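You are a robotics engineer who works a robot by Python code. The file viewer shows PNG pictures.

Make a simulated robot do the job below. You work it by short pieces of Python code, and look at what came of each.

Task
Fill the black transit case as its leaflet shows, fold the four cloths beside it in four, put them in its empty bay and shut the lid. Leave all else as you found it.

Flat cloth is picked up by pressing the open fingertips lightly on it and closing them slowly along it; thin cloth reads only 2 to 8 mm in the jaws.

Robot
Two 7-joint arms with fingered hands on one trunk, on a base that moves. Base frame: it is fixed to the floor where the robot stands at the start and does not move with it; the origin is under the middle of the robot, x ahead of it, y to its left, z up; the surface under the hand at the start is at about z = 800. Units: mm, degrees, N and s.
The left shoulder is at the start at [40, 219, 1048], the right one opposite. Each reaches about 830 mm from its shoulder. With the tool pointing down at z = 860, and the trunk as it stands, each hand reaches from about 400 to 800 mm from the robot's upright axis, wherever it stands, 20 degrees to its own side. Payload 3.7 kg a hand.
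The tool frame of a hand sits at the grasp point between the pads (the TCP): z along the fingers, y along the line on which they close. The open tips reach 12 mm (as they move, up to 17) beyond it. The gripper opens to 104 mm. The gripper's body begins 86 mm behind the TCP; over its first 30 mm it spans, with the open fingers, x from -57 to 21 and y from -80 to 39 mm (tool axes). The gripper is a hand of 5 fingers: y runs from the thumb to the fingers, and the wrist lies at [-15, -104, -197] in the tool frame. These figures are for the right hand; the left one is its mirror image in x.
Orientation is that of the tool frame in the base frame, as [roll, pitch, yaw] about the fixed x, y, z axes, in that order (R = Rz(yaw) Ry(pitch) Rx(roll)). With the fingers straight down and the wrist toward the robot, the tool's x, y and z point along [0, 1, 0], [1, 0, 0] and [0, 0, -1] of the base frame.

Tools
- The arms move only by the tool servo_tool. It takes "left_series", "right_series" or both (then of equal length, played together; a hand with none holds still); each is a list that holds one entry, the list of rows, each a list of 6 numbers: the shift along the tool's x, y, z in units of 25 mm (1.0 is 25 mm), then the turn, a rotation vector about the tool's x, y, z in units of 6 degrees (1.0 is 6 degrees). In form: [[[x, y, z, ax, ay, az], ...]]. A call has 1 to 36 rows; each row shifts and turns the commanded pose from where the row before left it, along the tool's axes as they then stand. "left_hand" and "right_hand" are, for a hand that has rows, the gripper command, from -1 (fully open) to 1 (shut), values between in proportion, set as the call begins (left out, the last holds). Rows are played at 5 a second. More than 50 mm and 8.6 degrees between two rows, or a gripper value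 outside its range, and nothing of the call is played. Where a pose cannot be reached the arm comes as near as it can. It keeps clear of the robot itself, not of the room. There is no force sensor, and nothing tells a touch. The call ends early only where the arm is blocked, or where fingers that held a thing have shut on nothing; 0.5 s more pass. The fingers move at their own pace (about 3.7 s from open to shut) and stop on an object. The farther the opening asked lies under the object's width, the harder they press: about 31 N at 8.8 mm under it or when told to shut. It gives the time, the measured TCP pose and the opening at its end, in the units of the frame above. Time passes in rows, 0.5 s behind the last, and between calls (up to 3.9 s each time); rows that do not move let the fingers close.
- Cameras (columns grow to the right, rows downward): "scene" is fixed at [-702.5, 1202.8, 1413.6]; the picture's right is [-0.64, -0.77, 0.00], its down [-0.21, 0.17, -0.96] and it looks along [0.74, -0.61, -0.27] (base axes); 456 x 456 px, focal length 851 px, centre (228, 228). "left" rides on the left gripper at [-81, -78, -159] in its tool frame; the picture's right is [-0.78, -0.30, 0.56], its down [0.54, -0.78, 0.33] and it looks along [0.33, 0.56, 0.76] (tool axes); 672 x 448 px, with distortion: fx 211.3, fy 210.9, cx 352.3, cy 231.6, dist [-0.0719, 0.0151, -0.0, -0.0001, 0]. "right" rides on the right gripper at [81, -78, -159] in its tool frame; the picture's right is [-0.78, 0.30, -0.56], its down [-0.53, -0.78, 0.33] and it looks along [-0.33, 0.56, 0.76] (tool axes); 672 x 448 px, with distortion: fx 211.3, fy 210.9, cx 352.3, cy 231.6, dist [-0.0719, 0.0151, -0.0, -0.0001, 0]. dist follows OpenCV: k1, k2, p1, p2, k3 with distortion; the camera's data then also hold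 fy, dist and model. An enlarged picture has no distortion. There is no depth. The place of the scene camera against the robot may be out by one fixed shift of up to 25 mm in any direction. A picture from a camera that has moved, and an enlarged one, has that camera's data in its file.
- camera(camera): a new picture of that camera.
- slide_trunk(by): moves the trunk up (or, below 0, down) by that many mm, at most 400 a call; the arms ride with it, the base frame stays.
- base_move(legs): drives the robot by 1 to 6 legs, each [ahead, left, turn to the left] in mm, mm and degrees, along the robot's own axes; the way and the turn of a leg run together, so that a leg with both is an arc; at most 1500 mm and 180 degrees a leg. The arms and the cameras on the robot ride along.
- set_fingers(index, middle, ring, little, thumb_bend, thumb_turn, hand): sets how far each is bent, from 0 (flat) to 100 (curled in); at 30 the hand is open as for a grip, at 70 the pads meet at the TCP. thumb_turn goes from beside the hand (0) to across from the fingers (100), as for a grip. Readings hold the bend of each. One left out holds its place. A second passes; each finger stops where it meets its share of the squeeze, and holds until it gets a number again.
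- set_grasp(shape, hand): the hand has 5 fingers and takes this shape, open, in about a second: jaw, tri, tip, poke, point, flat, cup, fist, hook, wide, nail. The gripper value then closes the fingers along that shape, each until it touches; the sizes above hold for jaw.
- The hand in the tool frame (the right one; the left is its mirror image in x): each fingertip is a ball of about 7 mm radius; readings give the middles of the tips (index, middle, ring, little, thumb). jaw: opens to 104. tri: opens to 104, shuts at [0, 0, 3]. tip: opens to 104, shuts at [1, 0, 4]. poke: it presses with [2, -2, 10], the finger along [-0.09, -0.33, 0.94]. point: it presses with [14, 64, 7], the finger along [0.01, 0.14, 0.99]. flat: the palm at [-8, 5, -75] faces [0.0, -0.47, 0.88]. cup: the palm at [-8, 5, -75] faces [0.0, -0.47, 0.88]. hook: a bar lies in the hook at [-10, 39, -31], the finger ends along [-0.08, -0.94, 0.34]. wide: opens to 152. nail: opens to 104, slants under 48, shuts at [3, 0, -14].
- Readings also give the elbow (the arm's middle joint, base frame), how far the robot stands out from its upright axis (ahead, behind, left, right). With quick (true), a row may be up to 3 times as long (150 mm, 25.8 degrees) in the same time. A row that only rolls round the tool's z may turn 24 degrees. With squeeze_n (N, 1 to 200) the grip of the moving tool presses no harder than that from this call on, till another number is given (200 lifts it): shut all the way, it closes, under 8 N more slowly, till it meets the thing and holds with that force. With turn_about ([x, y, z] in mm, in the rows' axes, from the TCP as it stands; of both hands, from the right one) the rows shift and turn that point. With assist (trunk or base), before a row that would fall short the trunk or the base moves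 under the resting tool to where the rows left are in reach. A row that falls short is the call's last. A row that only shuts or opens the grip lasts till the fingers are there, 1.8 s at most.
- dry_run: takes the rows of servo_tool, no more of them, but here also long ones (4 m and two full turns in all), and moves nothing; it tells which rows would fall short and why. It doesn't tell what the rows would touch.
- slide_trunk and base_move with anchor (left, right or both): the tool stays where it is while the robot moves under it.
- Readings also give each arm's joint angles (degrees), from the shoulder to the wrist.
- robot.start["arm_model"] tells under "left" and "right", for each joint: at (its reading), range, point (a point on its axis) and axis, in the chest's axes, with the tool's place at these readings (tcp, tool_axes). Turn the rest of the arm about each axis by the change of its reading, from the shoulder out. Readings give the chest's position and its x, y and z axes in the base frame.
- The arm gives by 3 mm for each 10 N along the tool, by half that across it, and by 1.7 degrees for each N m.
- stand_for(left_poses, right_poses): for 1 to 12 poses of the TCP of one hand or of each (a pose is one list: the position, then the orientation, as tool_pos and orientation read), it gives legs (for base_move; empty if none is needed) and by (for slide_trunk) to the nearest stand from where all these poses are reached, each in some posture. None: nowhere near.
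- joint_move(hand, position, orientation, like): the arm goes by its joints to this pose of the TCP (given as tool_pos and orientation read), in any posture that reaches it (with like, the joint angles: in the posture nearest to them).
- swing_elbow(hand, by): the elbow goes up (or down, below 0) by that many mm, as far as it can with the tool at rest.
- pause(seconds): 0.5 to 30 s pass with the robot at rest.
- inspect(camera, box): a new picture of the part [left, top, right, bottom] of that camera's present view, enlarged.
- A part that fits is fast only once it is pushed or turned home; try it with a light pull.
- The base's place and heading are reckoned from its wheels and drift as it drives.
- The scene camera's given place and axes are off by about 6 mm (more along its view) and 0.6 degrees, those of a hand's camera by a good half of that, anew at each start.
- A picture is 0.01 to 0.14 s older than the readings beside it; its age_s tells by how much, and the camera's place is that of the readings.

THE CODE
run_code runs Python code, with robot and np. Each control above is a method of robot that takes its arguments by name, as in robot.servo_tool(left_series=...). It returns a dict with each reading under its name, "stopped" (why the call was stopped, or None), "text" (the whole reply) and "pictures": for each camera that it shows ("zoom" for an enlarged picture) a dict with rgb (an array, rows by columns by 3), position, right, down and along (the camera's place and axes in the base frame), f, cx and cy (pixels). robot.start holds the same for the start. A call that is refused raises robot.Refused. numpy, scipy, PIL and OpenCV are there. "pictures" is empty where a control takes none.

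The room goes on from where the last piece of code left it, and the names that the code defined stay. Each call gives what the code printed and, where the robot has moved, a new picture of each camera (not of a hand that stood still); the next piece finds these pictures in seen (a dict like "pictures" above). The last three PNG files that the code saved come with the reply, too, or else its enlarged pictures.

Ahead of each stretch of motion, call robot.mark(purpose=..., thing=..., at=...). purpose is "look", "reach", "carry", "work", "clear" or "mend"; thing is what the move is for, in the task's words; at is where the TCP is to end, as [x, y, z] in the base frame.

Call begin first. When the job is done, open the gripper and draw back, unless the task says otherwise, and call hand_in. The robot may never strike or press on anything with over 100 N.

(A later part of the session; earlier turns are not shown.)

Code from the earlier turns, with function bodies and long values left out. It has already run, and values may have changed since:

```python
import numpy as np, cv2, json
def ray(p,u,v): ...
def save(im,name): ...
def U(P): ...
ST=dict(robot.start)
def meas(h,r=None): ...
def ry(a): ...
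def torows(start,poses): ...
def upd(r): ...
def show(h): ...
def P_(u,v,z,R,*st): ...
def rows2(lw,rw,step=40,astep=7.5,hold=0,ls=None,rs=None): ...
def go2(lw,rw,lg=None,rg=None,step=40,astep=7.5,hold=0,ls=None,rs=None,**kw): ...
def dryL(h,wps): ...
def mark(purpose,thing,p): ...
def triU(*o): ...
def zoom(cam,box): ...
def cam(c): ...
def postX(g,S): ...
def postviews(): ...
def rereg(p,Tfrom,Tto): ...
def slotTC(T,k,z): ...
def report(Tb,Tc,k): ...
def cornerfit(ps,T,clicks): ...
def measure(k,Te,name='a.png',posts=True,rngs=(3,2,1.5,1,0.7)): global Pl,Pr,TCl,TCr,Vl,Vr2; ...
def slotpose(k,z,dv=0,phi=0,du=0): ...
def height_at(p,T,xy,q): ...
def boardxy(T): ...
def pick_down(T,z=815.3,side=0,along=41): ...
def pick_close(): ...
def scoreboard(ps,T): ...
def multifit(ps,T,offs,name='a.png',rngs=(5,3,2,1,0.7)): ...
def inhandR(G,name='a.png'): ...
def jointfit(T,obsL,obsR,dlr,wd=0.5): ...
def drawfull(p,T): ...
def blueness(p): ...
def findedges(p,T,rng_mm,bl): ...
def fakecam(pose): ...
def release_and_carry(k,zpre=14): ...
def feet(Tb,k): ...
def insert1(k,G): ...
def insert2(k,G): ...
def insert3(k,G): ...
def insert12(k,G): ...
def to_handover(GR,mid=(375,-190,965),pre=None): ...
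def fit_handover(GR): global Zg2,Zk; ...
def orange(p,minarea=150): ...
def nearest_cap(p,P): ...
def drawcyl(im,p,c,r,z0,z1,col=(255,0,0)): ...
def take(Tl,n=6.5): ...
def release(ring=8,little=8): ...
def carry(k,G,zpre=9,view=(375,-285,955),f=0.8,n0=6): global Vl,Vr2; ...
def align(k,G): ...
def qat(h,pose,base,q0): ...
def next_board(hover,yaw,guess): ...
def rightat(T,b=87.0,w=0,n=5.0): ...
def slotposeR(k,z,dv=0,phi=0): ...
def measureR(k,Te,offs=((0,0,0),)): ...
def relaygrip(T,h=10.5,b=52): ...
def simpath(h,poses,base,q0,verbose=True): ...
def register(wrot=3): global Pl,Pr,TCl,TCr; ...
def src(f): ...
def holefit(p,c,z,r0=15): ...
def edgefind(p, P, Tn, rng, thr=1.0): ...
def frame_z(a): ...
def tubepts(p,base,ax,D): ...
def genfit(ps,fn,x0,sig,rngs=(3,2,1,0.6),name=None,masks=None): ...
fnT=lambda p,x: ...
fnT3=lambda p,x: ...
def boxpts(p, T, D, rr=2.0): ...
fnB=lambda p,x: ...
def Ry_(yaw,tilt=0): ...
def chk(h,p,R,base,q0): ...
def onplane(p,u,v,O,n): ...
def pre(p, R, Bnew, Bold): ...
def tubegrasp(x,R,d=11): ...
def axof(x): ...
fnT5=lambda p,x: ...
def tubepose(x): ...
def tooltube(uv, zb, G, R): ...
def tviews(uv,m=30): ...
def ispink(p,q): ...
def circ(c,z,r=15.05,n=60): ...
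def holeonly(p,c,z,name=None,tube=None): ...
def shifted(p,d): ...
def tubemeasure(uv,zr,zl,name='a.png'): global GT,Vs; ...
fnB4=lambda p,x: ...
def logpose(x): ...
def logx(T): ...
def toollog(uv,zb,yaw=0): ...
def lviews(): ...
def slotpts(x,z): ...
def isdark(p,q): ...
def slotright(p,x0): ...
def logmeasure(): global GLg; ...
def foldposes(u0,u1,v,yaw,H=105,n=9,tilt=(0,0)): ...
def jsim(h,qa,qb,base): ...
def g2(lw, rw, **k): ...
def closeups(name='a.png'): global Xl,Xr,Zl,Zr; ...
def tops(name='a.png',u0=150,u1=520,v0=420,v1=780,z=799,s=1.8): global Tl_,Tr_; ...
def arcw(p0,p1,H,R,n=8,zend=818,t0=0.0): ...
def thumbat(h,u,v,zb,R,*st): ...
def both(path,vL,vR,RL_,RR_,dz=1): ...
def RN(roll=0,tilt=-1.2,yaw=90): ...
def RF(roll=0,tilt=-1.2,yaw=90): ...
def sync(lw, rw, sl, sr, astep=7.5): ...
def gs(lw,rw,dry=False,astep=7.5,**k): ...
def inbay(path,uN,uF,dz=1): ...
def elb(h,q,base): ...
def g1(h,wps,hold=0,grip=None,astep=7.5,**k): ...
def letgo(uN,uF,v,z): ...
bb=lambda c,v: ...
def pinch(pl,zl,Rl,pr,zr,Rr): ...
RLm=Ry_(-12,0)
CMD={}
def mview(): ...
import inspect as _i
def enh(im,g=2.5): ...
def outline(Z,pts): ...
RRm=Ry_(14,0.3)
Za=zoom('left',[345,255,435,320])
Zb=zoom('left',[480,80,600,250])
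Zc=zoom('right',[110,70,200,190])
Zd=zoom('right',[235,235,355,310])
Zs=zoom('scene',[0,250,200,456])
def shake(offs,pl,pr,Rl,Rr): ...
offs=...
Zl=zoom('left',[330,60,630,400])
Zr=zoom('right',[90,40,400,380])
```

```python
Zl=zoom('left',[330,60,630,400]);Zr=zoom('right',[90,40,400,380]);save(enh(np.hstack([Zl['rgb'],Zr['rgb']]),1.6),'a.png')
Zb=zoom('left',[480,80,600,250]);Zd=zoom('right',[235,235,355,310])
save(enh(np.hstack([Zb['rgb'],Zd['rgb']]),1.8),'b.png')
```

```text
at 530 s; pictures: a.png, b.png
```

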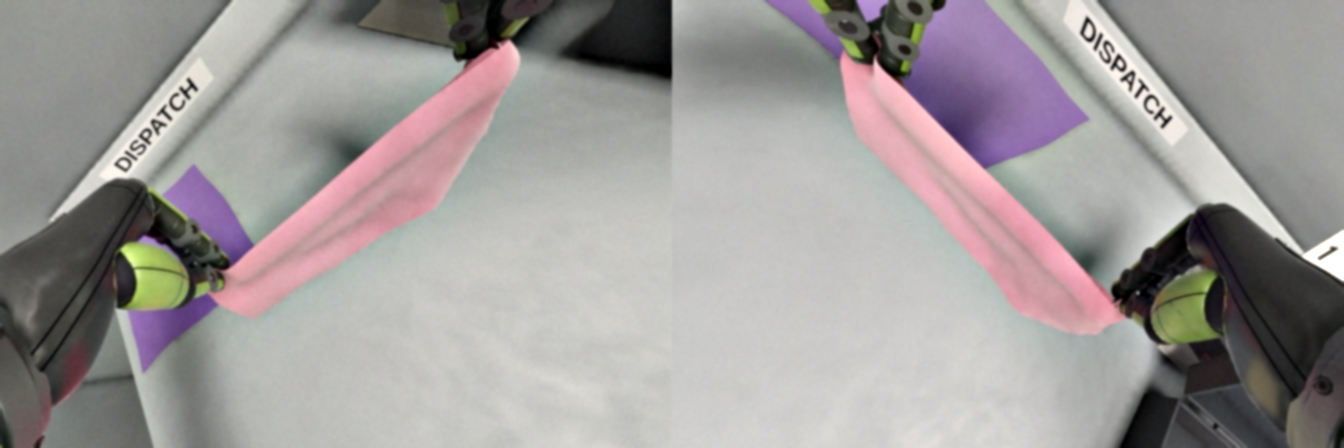

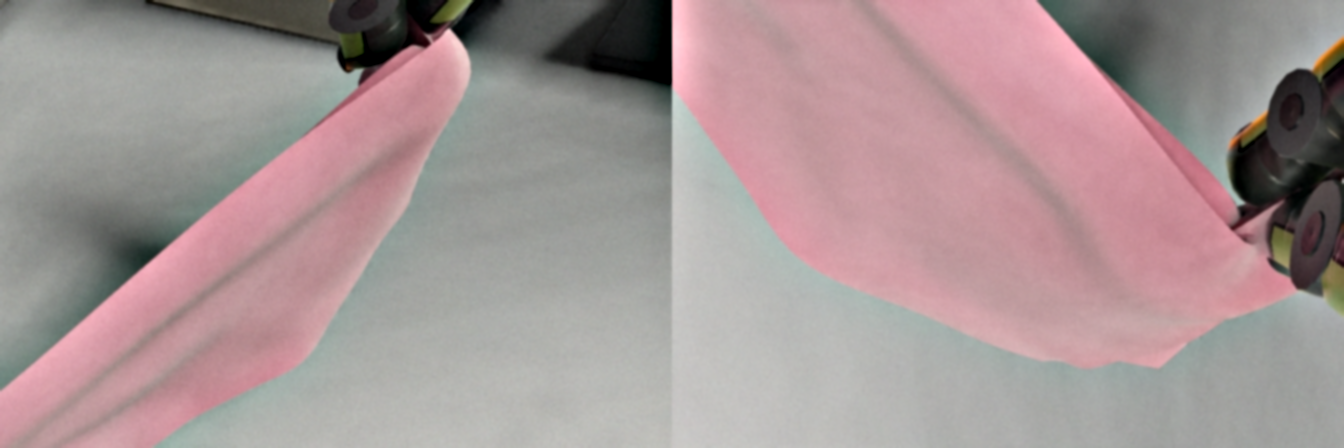

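```python
for y in (-10,-20,-30):
    dryL('right',[P_(450,564,975,Ry_(y,0))])
pr=meas('right');pl=meas('left')
for y in (14,-10,-20,-30):
    R=Ry_(y,0);print(y,np.array([450,564,975])+R@np.array([81,-78,-159]),np.array([450,564,975])+R@np.array([-15,-104,-197]))
print(U(pl[0]+pl[1]@np.array([-81,-78,-159])))
```

```text
1 every row is in reach
2 every row is in reach
2 every row is in reach
14 [ 354.7  623.7 1134. ] [ 352.7  524.3 1172. ]
-10 [ 387.3  657.3 1134. ] [ 345.   567.3 1172. ]
-20 [ 404.4  666.8 1134. ] [ 347.1  585.5 1172. ]
-30 [ 423.   673.1 1134. ] [ 352.4  603.  1172. ]
[ 369.2  726.  1133.8]
at 534 s; pictures: scene
```

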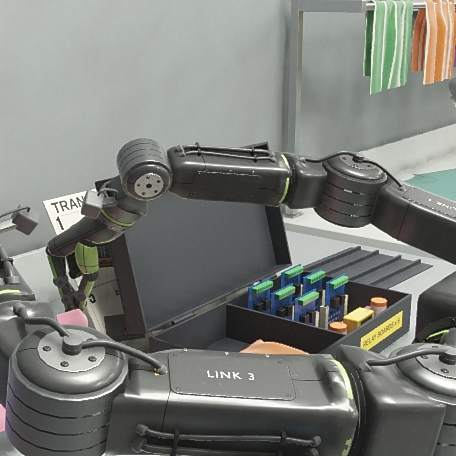

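```python
RRm=Ry_(-28,0)
g1('right',[P_(463,564,975,RRm)],hold=2)
Zl=zoom('left',[330,60,630,400]);Zr=zoom('right',[90,40,420,400]);save(enh(np.hstack([Zl['rgb'],Zr['rgb']]),1.6),'a.png')
```

```text
right uvz [461.6 562.8 975.4] eul [-179.9   -0.2   65. ] gap 0.0 q [105.0, -22.7, -89.8, 25.6, 65.8, -88.6, 72.0] elbow [ 156.4  383.5 1119.8] t 539.8
  err [-1.4 -1.2  0.4] 3.0
at 540 s; pictures: scene, right, a.png
```

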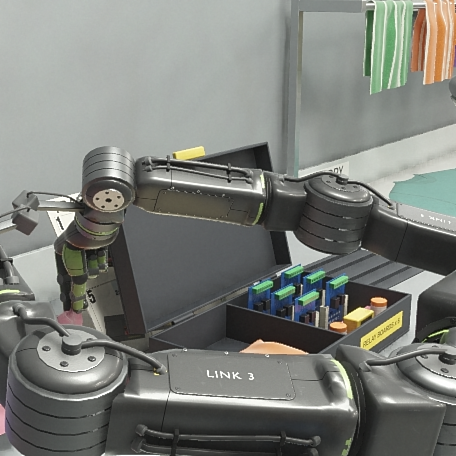

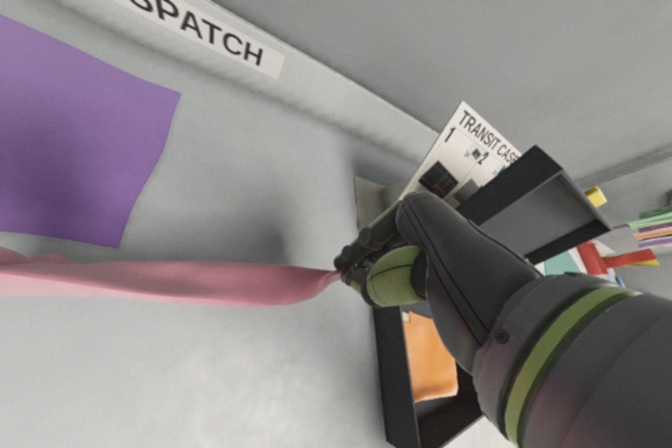

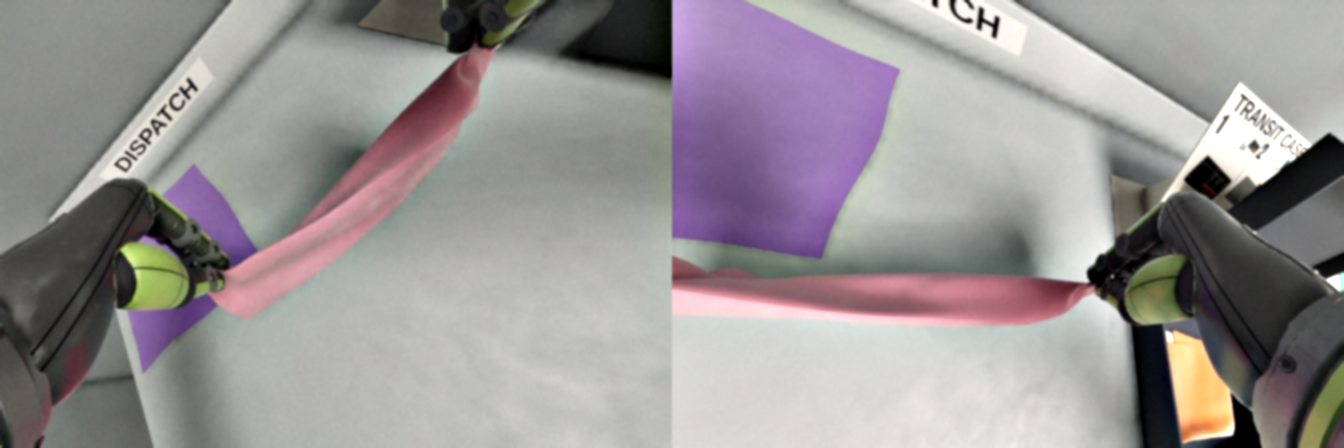

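```python
Za=zoom('left',[510,70,600,160]);Zb=zoom('left',[400,120,570,270]);Zc=zoom('right',[270,230,390,320]);Zd=zoom('right',[0,200,300,340])
print([z['rgb'].shape for z in (Za,Zb,Zc,Zd)], ST['right_fingertips'])
save(enh(np.vstack([np.hstack([Za['rgb'],Zb['rgb']]),np.hstack([Zc['rgb'],Zd['rgb']])]),1.6),'a.png')
Zs=zoom('scene',[0,270,130,456]);save(Zs['rgb'],'b.png')
save(cam('left')['rgb'],'c.png')
```

```text
[(448, 672, 3), (448, 672, 3), (448, 672, 3), (448, 672, 3)] [[9.7, 1.1, 4.2], [-9.9, -4.2, -0.1], [-25.7, -3.6, -65.9], [-37.0, -5.2, -70.8], [0.1, -3.7, 2.0]]
at 546 s; pictures: a.png, b.png, c.png
```

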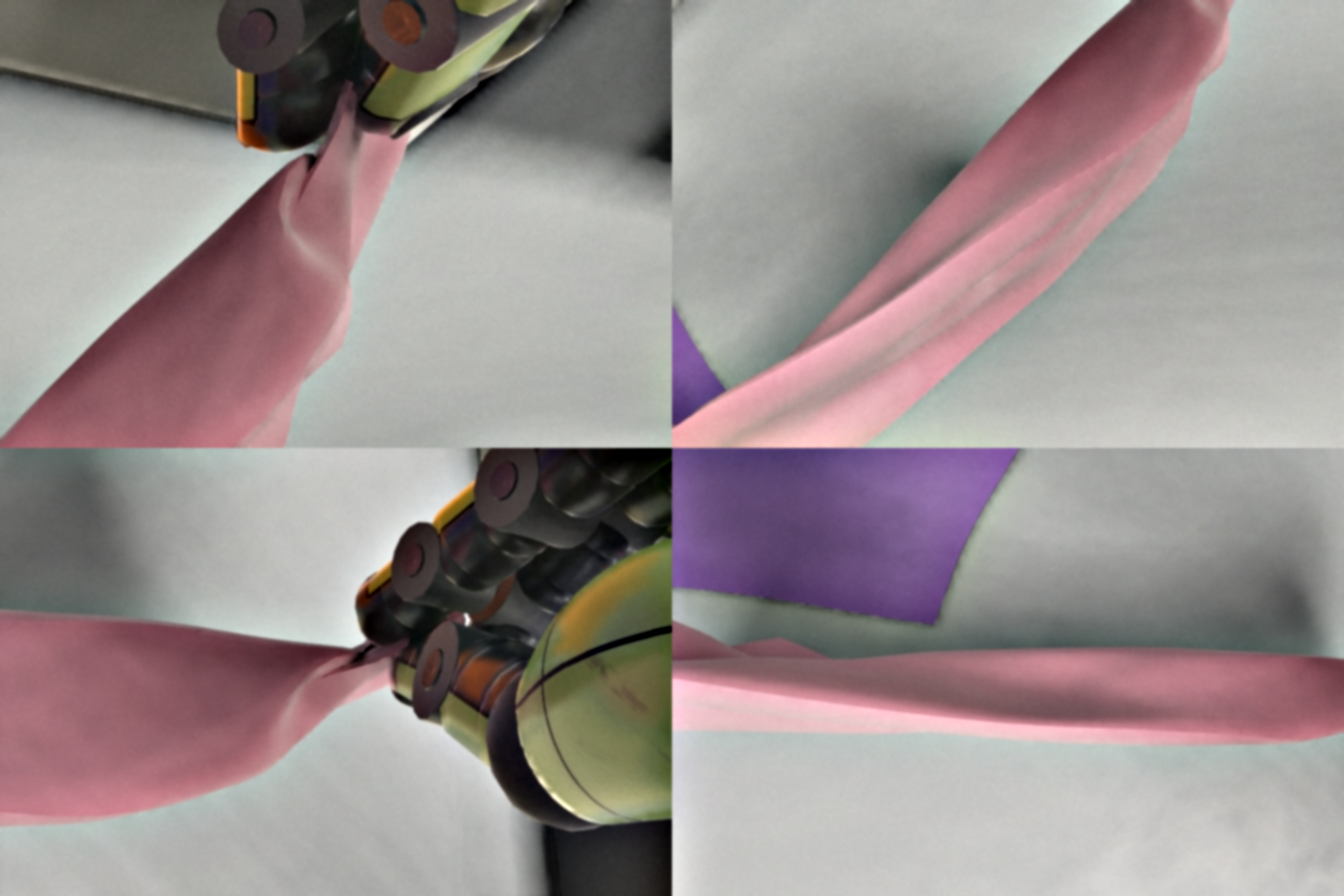

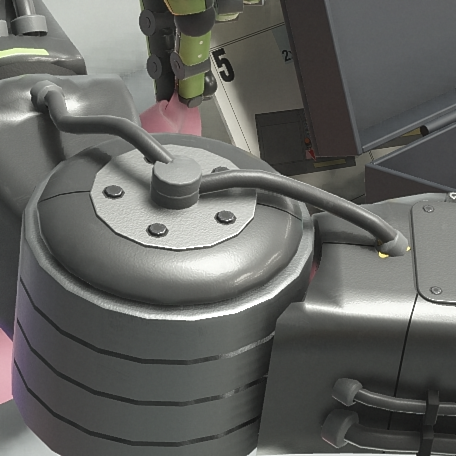

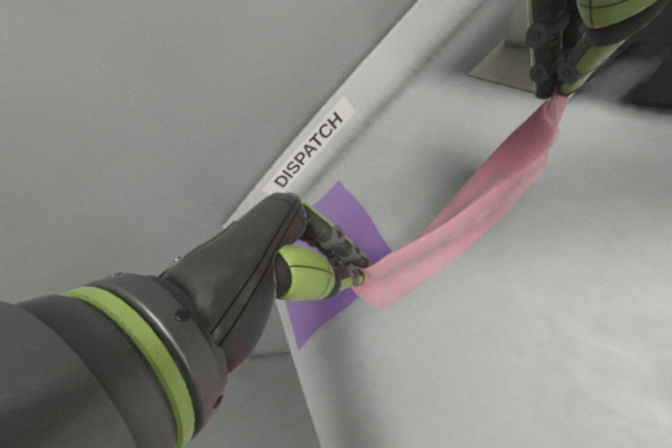

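```python
RRa=Ry_(8,0)@ry(45)
RLa=Ry_(-12,-8)
lw=[P_(440,775,1035,Ry_(-12,-3),28),P_(410,740,1112,RLa,28)]
rw=[P_(440,575,950,Ry_(-5,0)@ry(18),28),P_(405,612,922,RRa,28)]
gs(lw,rw,dry=True)
for p,R in [((405,612,922),RRa),((405,680,880),Ry_(8,0)@ry(60)),((405,680,880),Ry_(30,0)@ry(60)),((405,680,880),Ry_(-20,0)@ry(50))]:
    dryL('right',[P_(*p,R)])
```

```text
8 every row is in reach
3 every row is in reach
3 every row is in reach
4 every row is in reach
3 every row is in reach
at 550 s; pictures: scene
```

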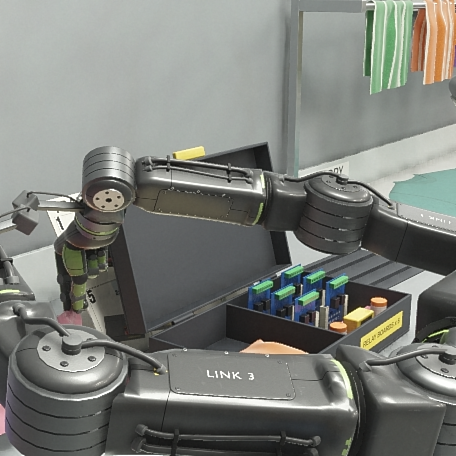

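```python
mark('mend','pink cloth',(405,612,922))
gs(lw,rw,hold=2)
a=cam('left');b=cam('right');save(np.hstack([a['rgb'],b['rgb']]),'a.png')
```

```text
left uvz [ 411.2  740.4 1110.7] eul [172.2   0.   77.7] gap 0.0 q [114.3, 50.6, -78.8, 82.4, 85.7, -79.6, 21.0] elbow [  74.  913. 1138.] t 552.5
  err [ 1.2  0.4 -1.3] 0.4
right uvz [400.6 608.3 922.5] eul [179.7 -45.1 101. ] gap 0.0 q [82.0, 14.7, -77.2, 82.8, 65.9, -45.3, 76.7] elbow [ 191.5  181.1 1007.1] t 552.5
  err [-4.4 -3.7  0.5] 2.8
at 553 s; pictures: scene, right, left, a.png
```

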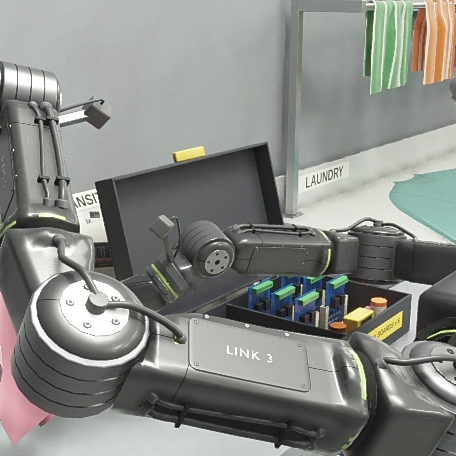

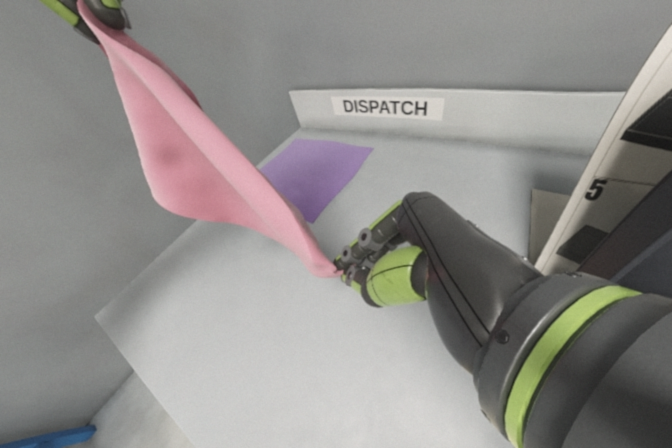

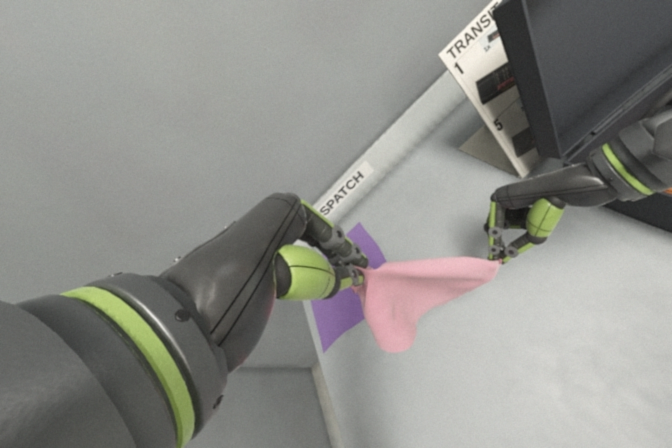

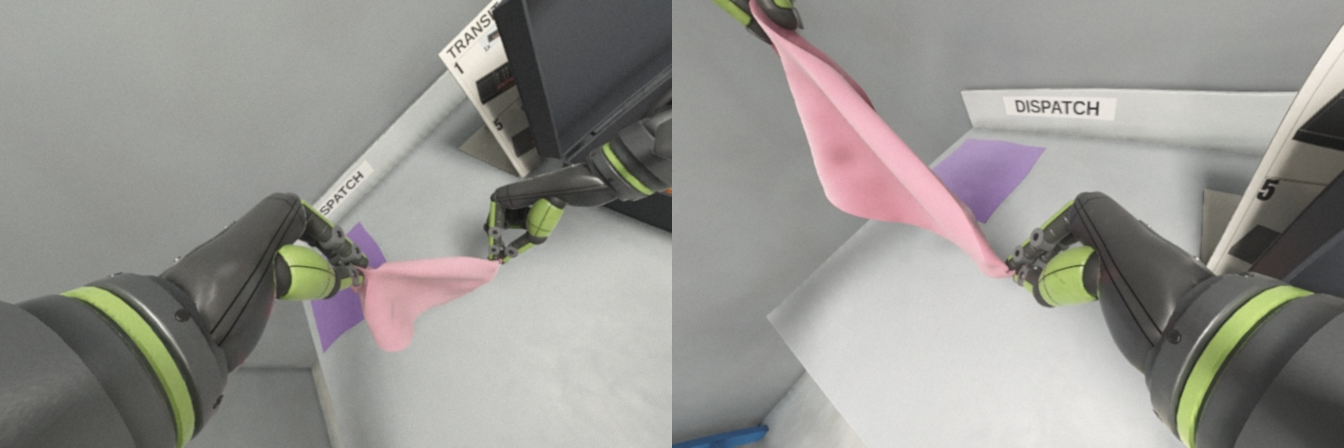

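```python
CMD['right']=meas('right')
Za=zoom('left',[350,230,530,370]);Zb=zoom('right',[130,100,380,300]);Zc=zoom('right',[270,220,390,310]);Zd=zoom('left',[455,235,535,300])
save(enh(np.vstack([np.hstack([Za['rgb'],Zb['rgb']]),np.hstack([Zc['rgb'],Zd['rgb']])]),1.6),'a.png')
Zs=zoom('scene',[0,280,130,456]);save(Zs['rgb'],'b.png')
for p in [(15,445),(52,415),(5,420)]:
    o,d=ray(cam('scene'),*p)
    print([U(o+d*t).round() for t in (1100,1200,1300)])
```

```text
[array([367., 749., 876.]), array([436., 695., 827.]), array([505., 642., 778.])]
[array([349., 703., 903.]), array([417., 646., 856.]), array([484., 588., 810.])]
[array([385., 747., 903.]), array([456., 693., 857.]), array([526., 640., 811.])]
at 557 s; pictures: a.png, b.png
```

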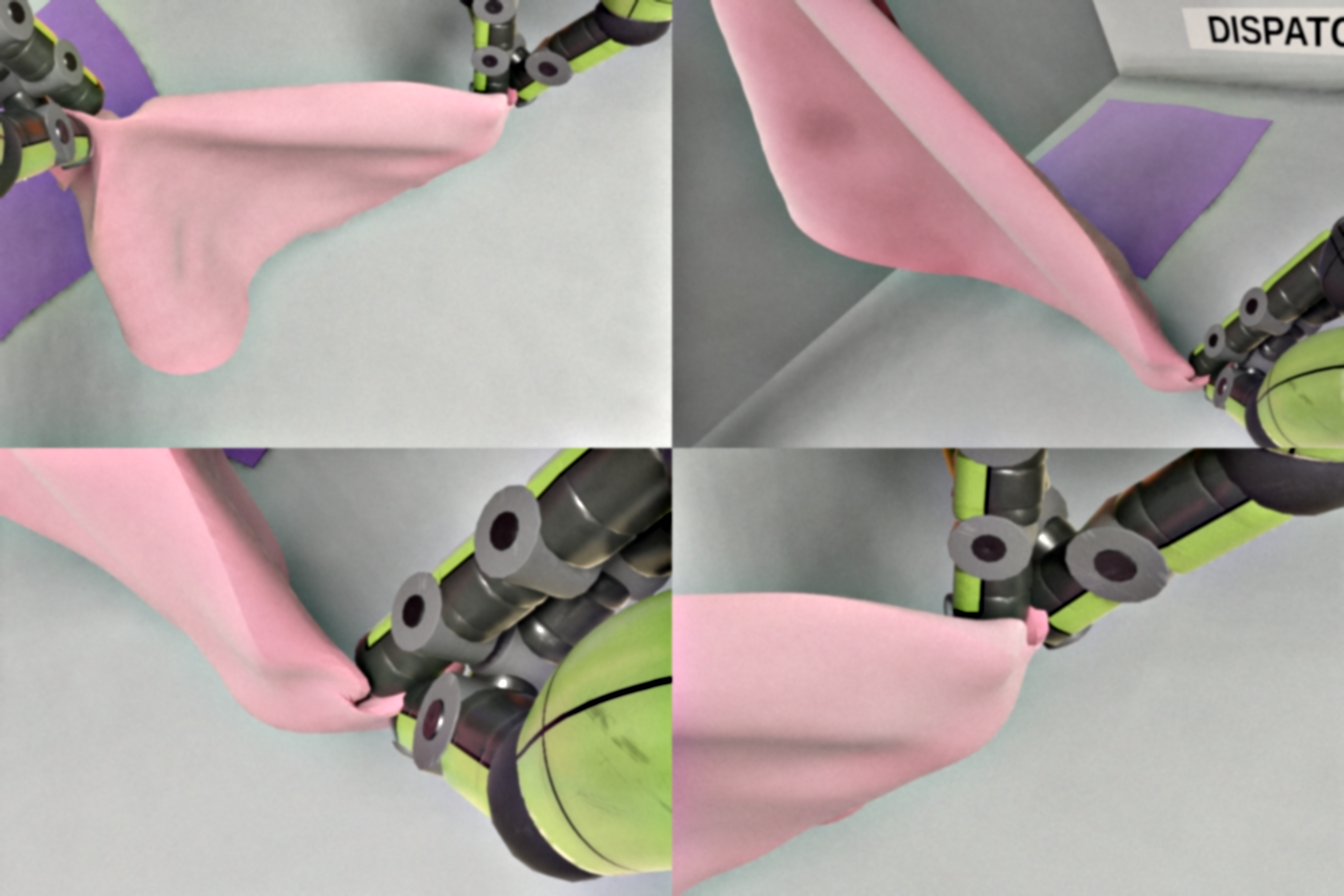

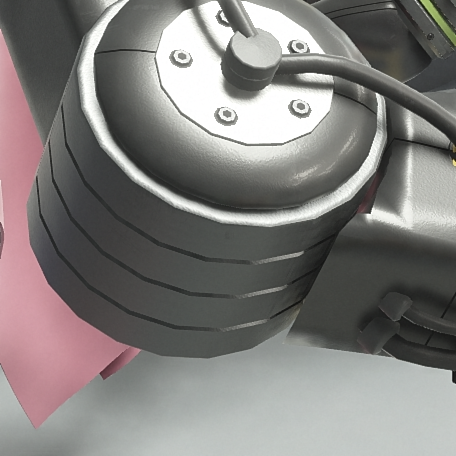

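```python
mark('look','pink cloth',U(meas('left')[0]))
r=upd(robot.swing_elbow(hand='left',by=130));print(r['stopped']);show('left')
Zs=zoom('scene',[0,270,186,456]);save(Zs['rgb'],'b.png')
```

```text
None
left uvz [ 411.1  740.1 1111.8] eul [171.8   0.   77.9] gap 0.0 q [154.3, 38.2, -146.7, 82.6, 127.4, -47.4, 10.9] elbow [   4.2  867.8 1269. ] t 558.7
at 559 s; pictures: scene, b.png
```

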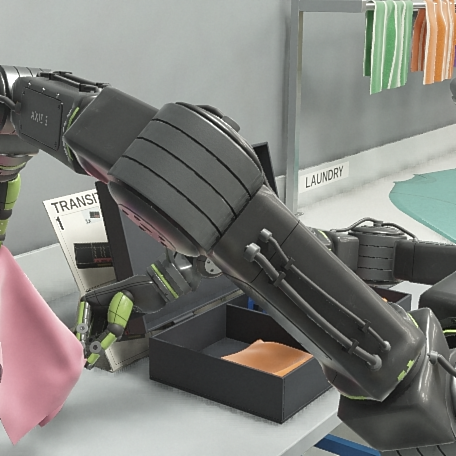

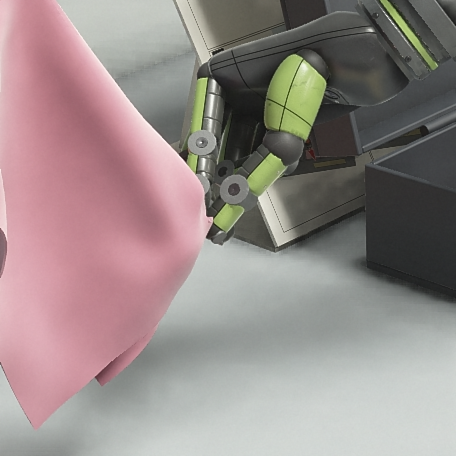

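```python
RLm=Ry_(-12,0);RRm=Ry_(6,0)
CMD['left']=meas('left');CMD['right']=meas('right')
lw=[P_(435,765,1050,Ry_(-12,-3),28),P_(460,775,985,RLm,28)]
rw=[P_(432,565,955,Ry_(7,0)@ry(22),28),P_(460,541,985,RRm,28)]
gs(lw,rw,dry=True)
mark('mend','pink cloth',(460,541,985))
gs(lw,rw,hold=3)
Zl=zoom('left',[330,60,630,400]);Zr=zoom('right',[60,40,400,380]);save(enh(np.hstack([Zl['rgb'],Zr['rgb']]),1.6),'a.png')
Zs=zoom('scene',[0,270,186,456]);save(Zs['rgb'],'b.png')
```

```text
7 every row is in reach
left uvz [460.3 774.6 984.8] eul [-179.7    0.1   77.9] gap 0.0 q [124.4, 45.2, -122.3, 72.4, 108.1, -54.9, 10.2] elbow [  78.6  893.8 1170. ] t 565.4
  err [ 0.3 -0.4 -0.2] 0.3
right uvz [460.5 541.7 984. ] eul [179.8  -0.3  96.2] gap 0.0 q [104.5, -2.7, -86.9, 54.0, 71.2, -76.8, 53.0] elbow [ 186.8  278.2 1126. ] t 565.4
  err [ 0.5  0.7 -1. ] 0.4
at 566 s; pictures: scene, right, left, a.png, b.png
```

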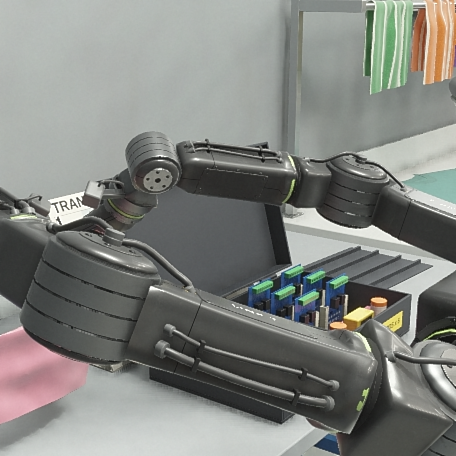

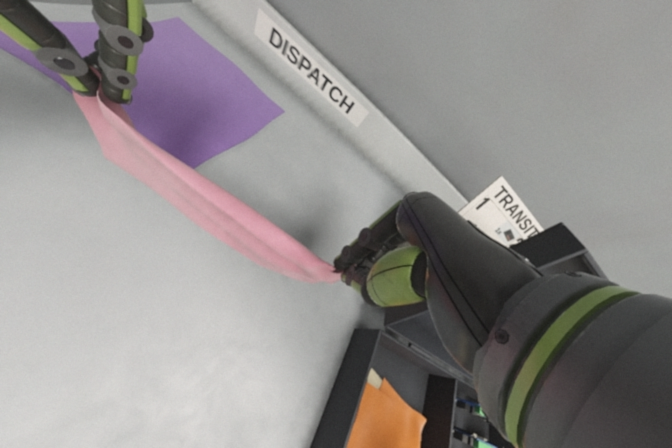

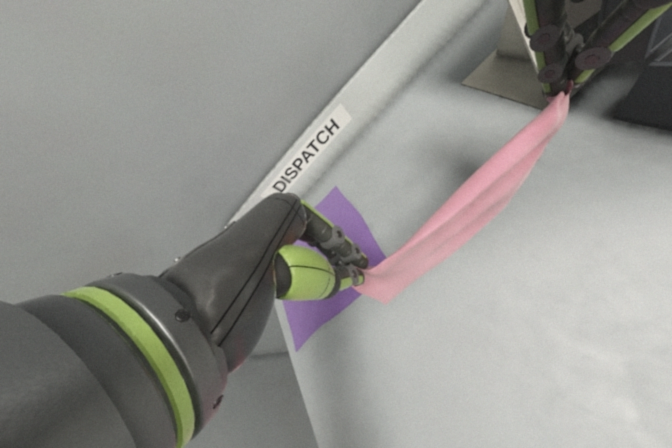

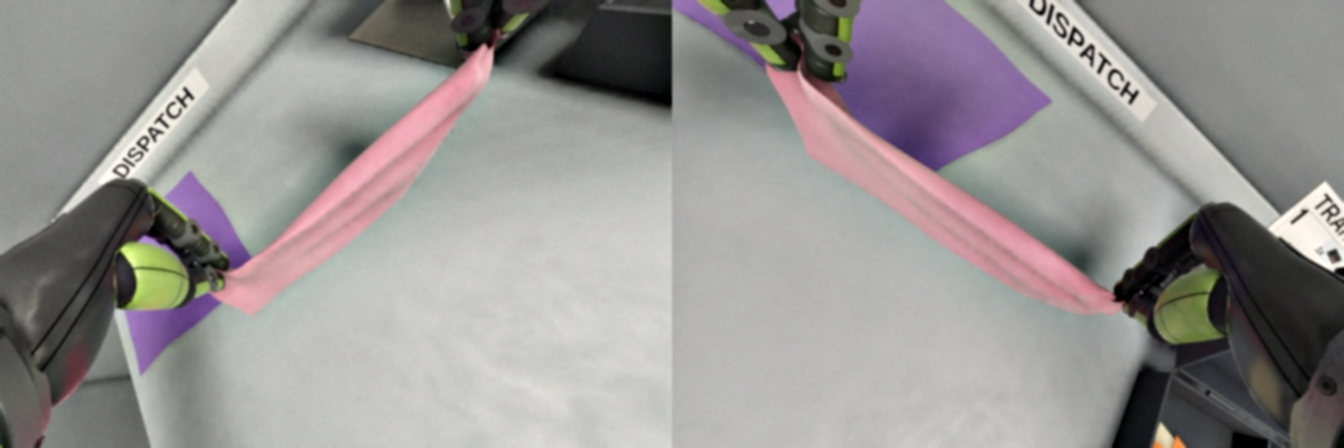

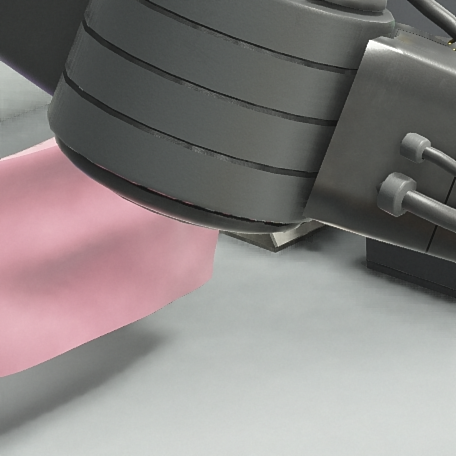

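```python
print('A',triU((Zl,252,316),(Zr,138,154)))
def along(Z,x,y,us):
    o,d=ray(Z,x,y);o=U(o);d=U(d*1000)/1000
    return [ (o+d*(u-o[0])/d[0]).round() for u in us]
print('D',along(Zs,213,278,(440,460,480,500)))
print('mid',along(Zs,100,335,(440,460,480)),along(Zs,2,376,(440,460,480)))
# check of the scene camera against a known point: right TCP hidden; use case corner
print(along(Zs,367,268,(470,)),along(Zs,365,168,(470,)))
```

```text
A (array([455.5, 809.8, 855.3]), [0.8, 0.8])
D [array([440., 557., 861.]), array([460., 539., 848.]), array([480., 520., 835.]), array([500., 501., 821.])]
mid [array([440., 644., 861.]), array([460., 628., 848.]), array([480., 611., 834.])] [array([440., 712., 865.]), array([460., 697., 852.]), array([480., 682., 839.])]
[array([470., 390., 793.])] [array([470., 389., 865.])]
at 566 s; pictures: none, as the robot has not moved
```

```python
path=[(468,950,20),(460,934,18),(410,917,20),(365,895,20),(322,862,18),(290,823,14)]
lw,rw=both(path,775,540,RLm,RRm,dz=0)
gs(lw,rw,dry=True)
mark('work','pink cloth',(290,540,823))
gs(lw,rw)
tops('a.png',u0=220,u1=520,v0=480,v1=860,z=802,s=1.8)
Zl=zoom('left',[330,40,640,330]);Zr=zoom('right',[60,20,420,330]);save(enh(np.hstack([Zl['rgb'],Zr['rgb']]),1.6),'b.png')
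```

```text
17 every row is in reach
left uvz [289.3 774.1 823.5] eul [179.9   0.3  77.7] gap 0.0 q [114.7, 77.5, -122.7, 120.7, 67.3, -48.8, 39.5] elbow [ -40.6  986.1 1072.9] t 574.3
  err [-0.7 -0.9  0.5] 0.4
right uvz [289.4 539.5 823.1] eul [-179.9   -0.2   96.2] gap 0.0 q [93.3, 7.6, -98.0, 104.0, 54.2, -83.3, 95.2] elbow [ 198.2  220.6 1063. ] t 574.3
  err [-0.6 -0.5  0.1] 0.3
at 574 s; pictures: scene, right, left, a.png, b.png
```

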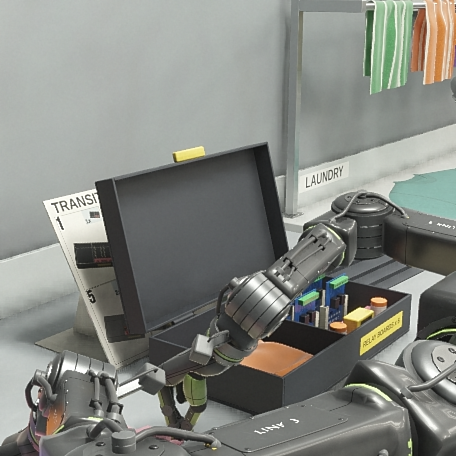

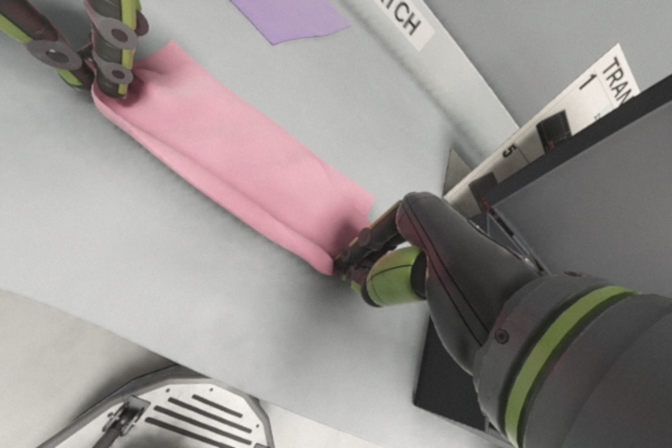

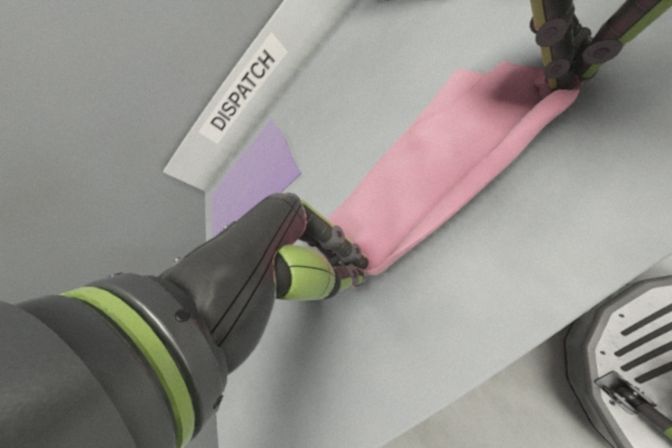

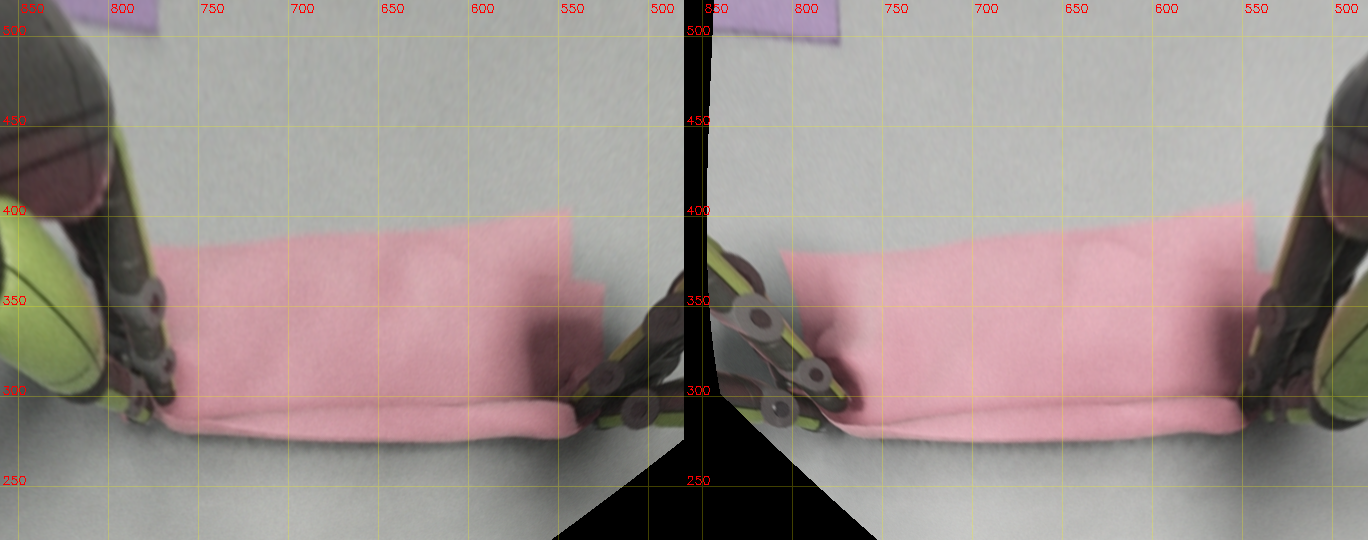

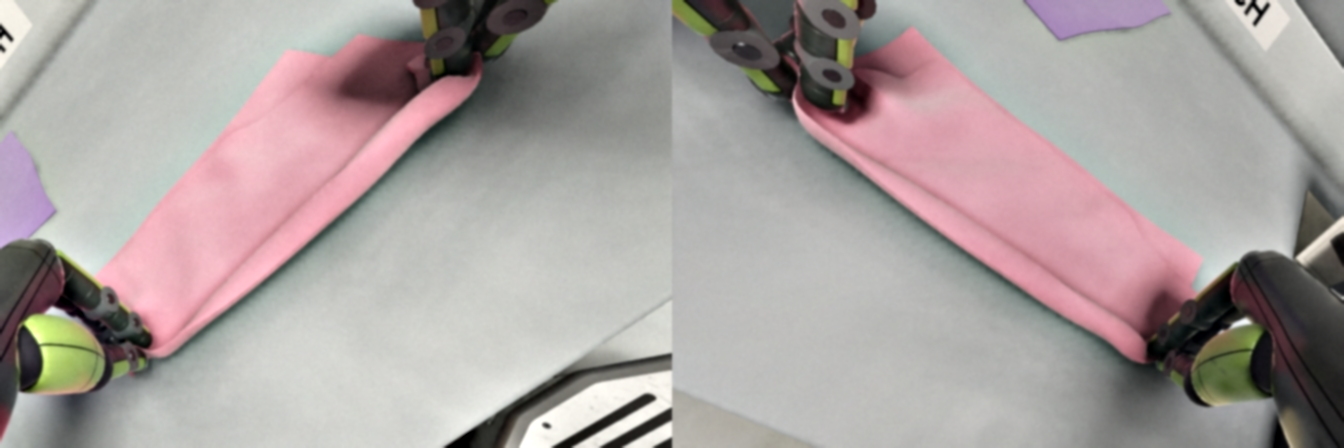

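```python
Za=zoom('right',[100,30,200,110]);Zb=zoom('left',[440,50,580,130]);Zc=zoom('left',[315,170,420,280]);Zd=zoom('right',[290,160,390,280])
save(enh(np.vstack([np.hstack([Za['rgb'],Zb['rgb']]),np.hstack([Zc['rgb'],Zd['rgb']])]),2.5),'a.png')
Ze=zoom('right',[160,30,380,220]);save(enh(Ze['rgb'],4),'b.png')
```

```text
at 574 s; pictures: a.png, b.png
```

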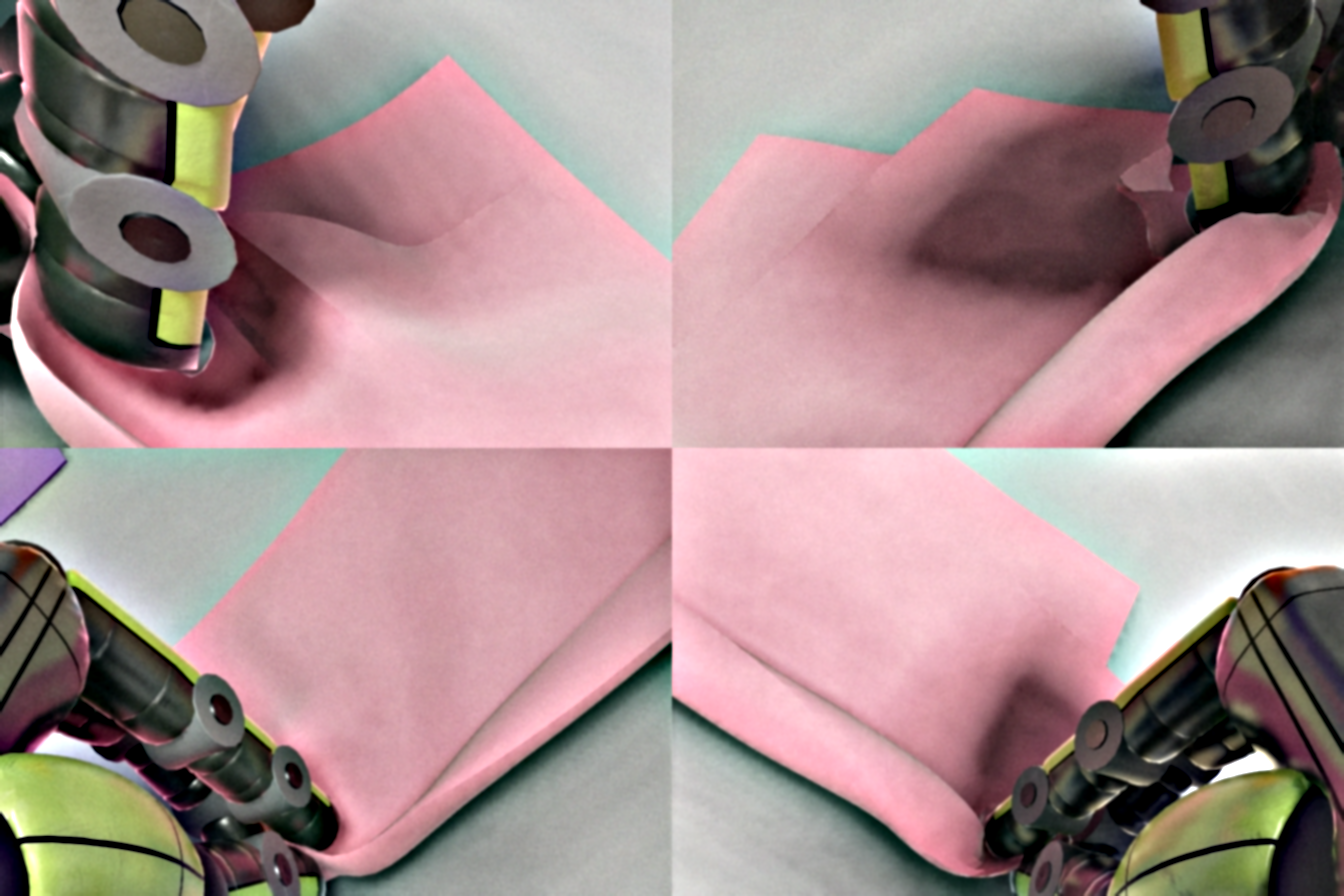

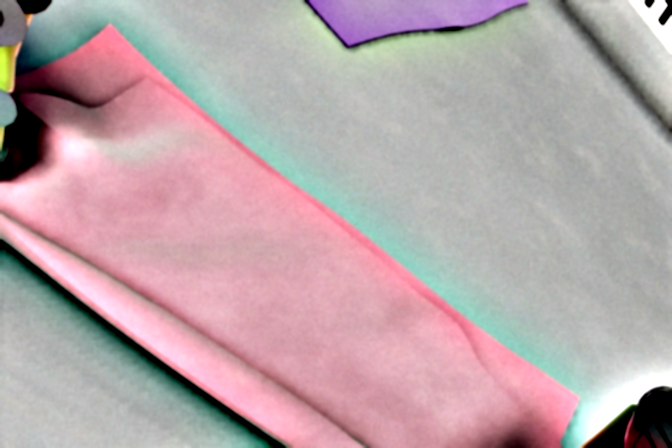

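```python
mark('mend','pink cloth',(315,520,845))
g1('right',[P_(288,540,821,RRm)]*3+[P_(286,539,824,RRm),P_(287,536,836,RRm,8),P_(312,522,848,Ry_(18,8),14)],grip=0.36)
tops('a.png',u0=220,u1=460,v0=480,v1=700,z=802,s=3)
Zl=zoom('left',[430,40,600,160]);Zr=zoom('right',[250,150,410,310]);save(enh(np.hstack([Zl['rgb'],Zr['rgb']]),2),'b.png')
```

```text
right uvz [312.  522.3 847.7] eul [-172.2   -0.3  108. ] gap 33.3 q [95.1, 12.8, -94.1, 97.3, 67.1, -75.3, 71.1] elbow [ 194.3  192.8 1074.9] t 576.6
  err [ 0.   0.3 -0.3] 0.4
at 577 s; pictures: scene, right, a.png, b.png
```

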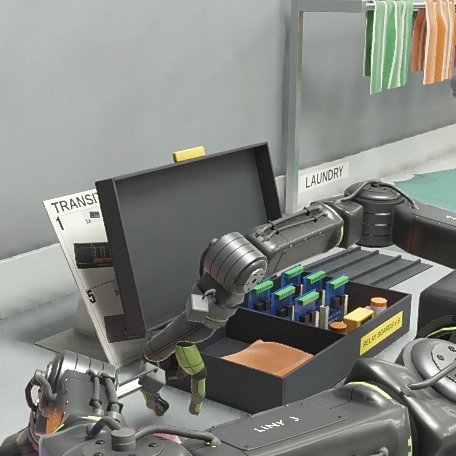

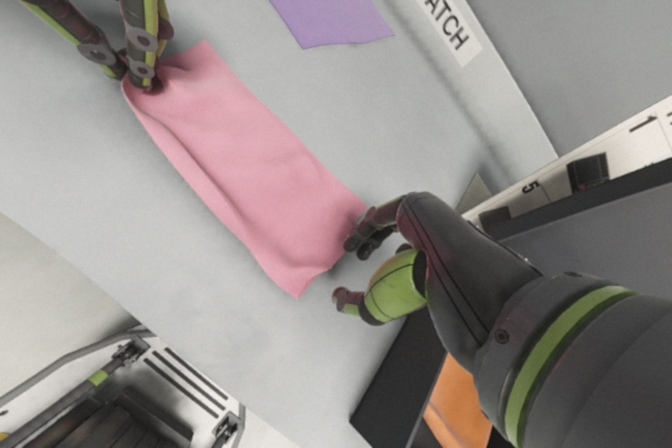

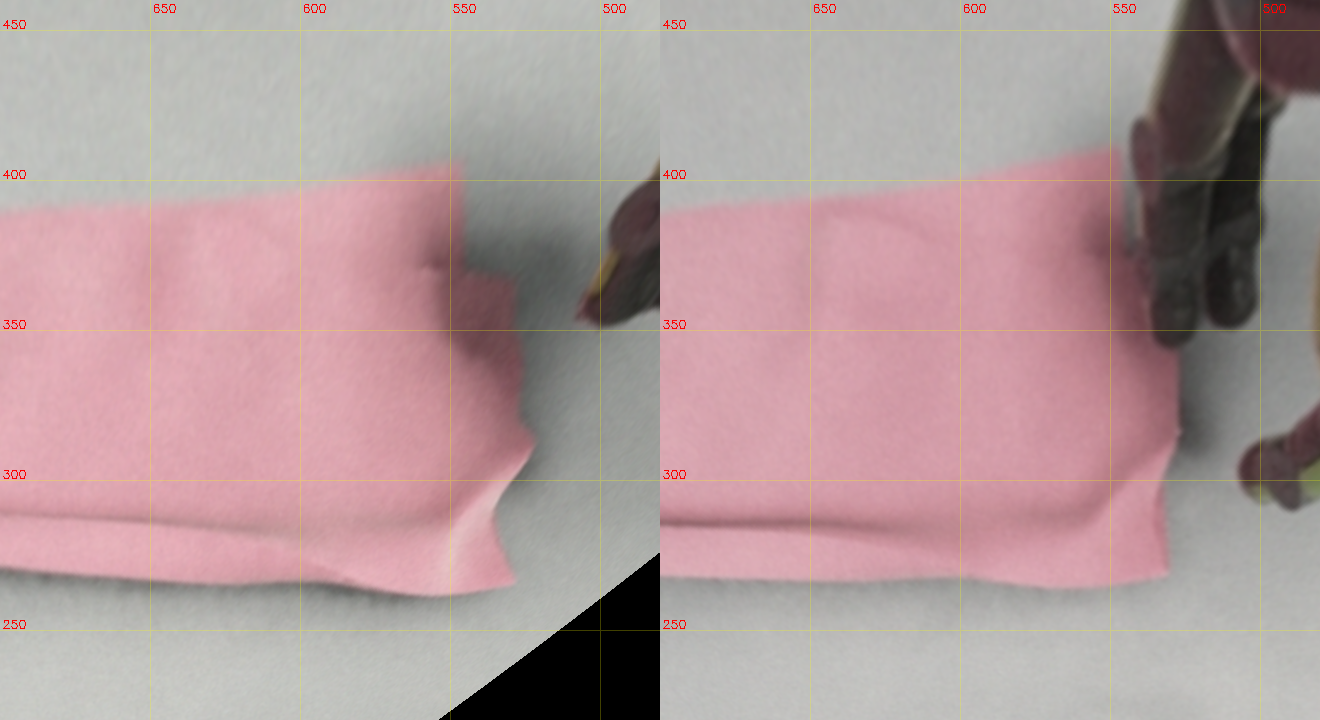

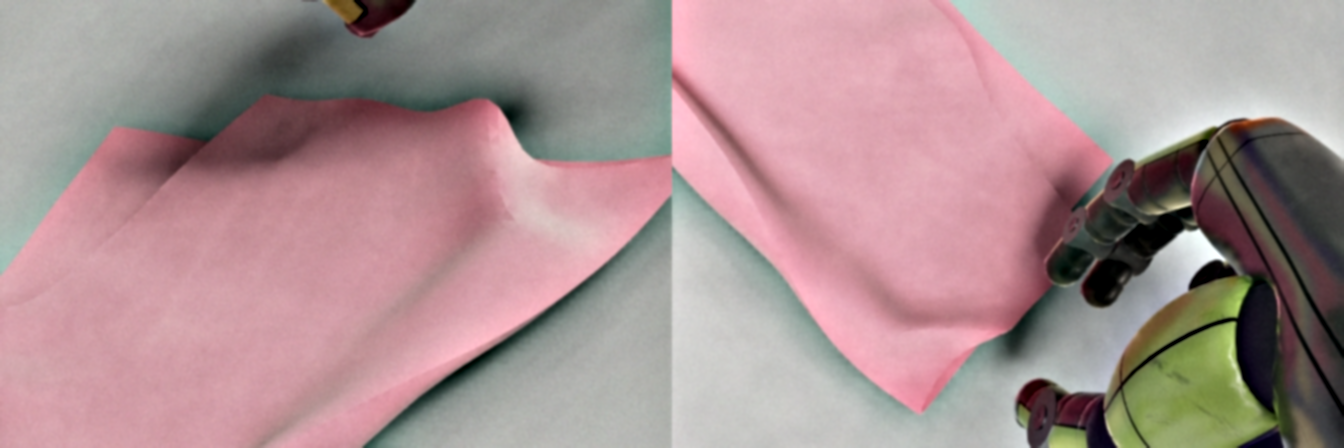

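```python
Rd=Ry_(18,9)@ry(-7)
it=np.array(ST['right_fingertips'][0]);print(ST['right_fingertips'])
def tcp_for(tip): return np.array(tip,float)-Rd@it
for k in (0,1,4): print(tcp_for((353,535,808))+Rd@np.array(ST['right_fingertips'][k]))
g1('right',[P_(*tcp_for((353,535,818)),Rd,12),P_(*tcp_for((353,535,807)),Rd,5)],hold=1)
print(ST['right_fingertips'])
Zl=zoom('left',[430,30,600,150]);Zr=zoom('right',[270,170,420,310]);save(enh(np.hstack([Zl['rgb'],Zr['rgb']]),2),'b.png')
```

```text
[[7.7, 23.9, 4.2], [-9.0, 24.0, 3.7], [-25.3, -7.2, -56.0], [-36.2, -7.7, -62.4], [-0.2, -25.6, 3.3]]
[353. 535. 808.]
[358.6 519.4 810.5]
[309.2 512.6 817.6]
right uvz [333.6 521.4 816.4] eul [-171.1    6.7  109.3] gap 33.2 q [93.5, 7.7, -97.8, 89.5, 64.8, -76.1, 66.0] elbow [ 198.3  219.5 1065. ] t 578.1
  err [0.1 0.2 0.6] 0.3
[[7.9, 23.2, 3.9], [-9.0, 24.0, 3.7], [-25.3, -7.2, -56.0], [-36.2, -7.7, -62.4], [-0.2, -25.6, 3.3]]
at 578 s; pictures: scene, right, b.png
```

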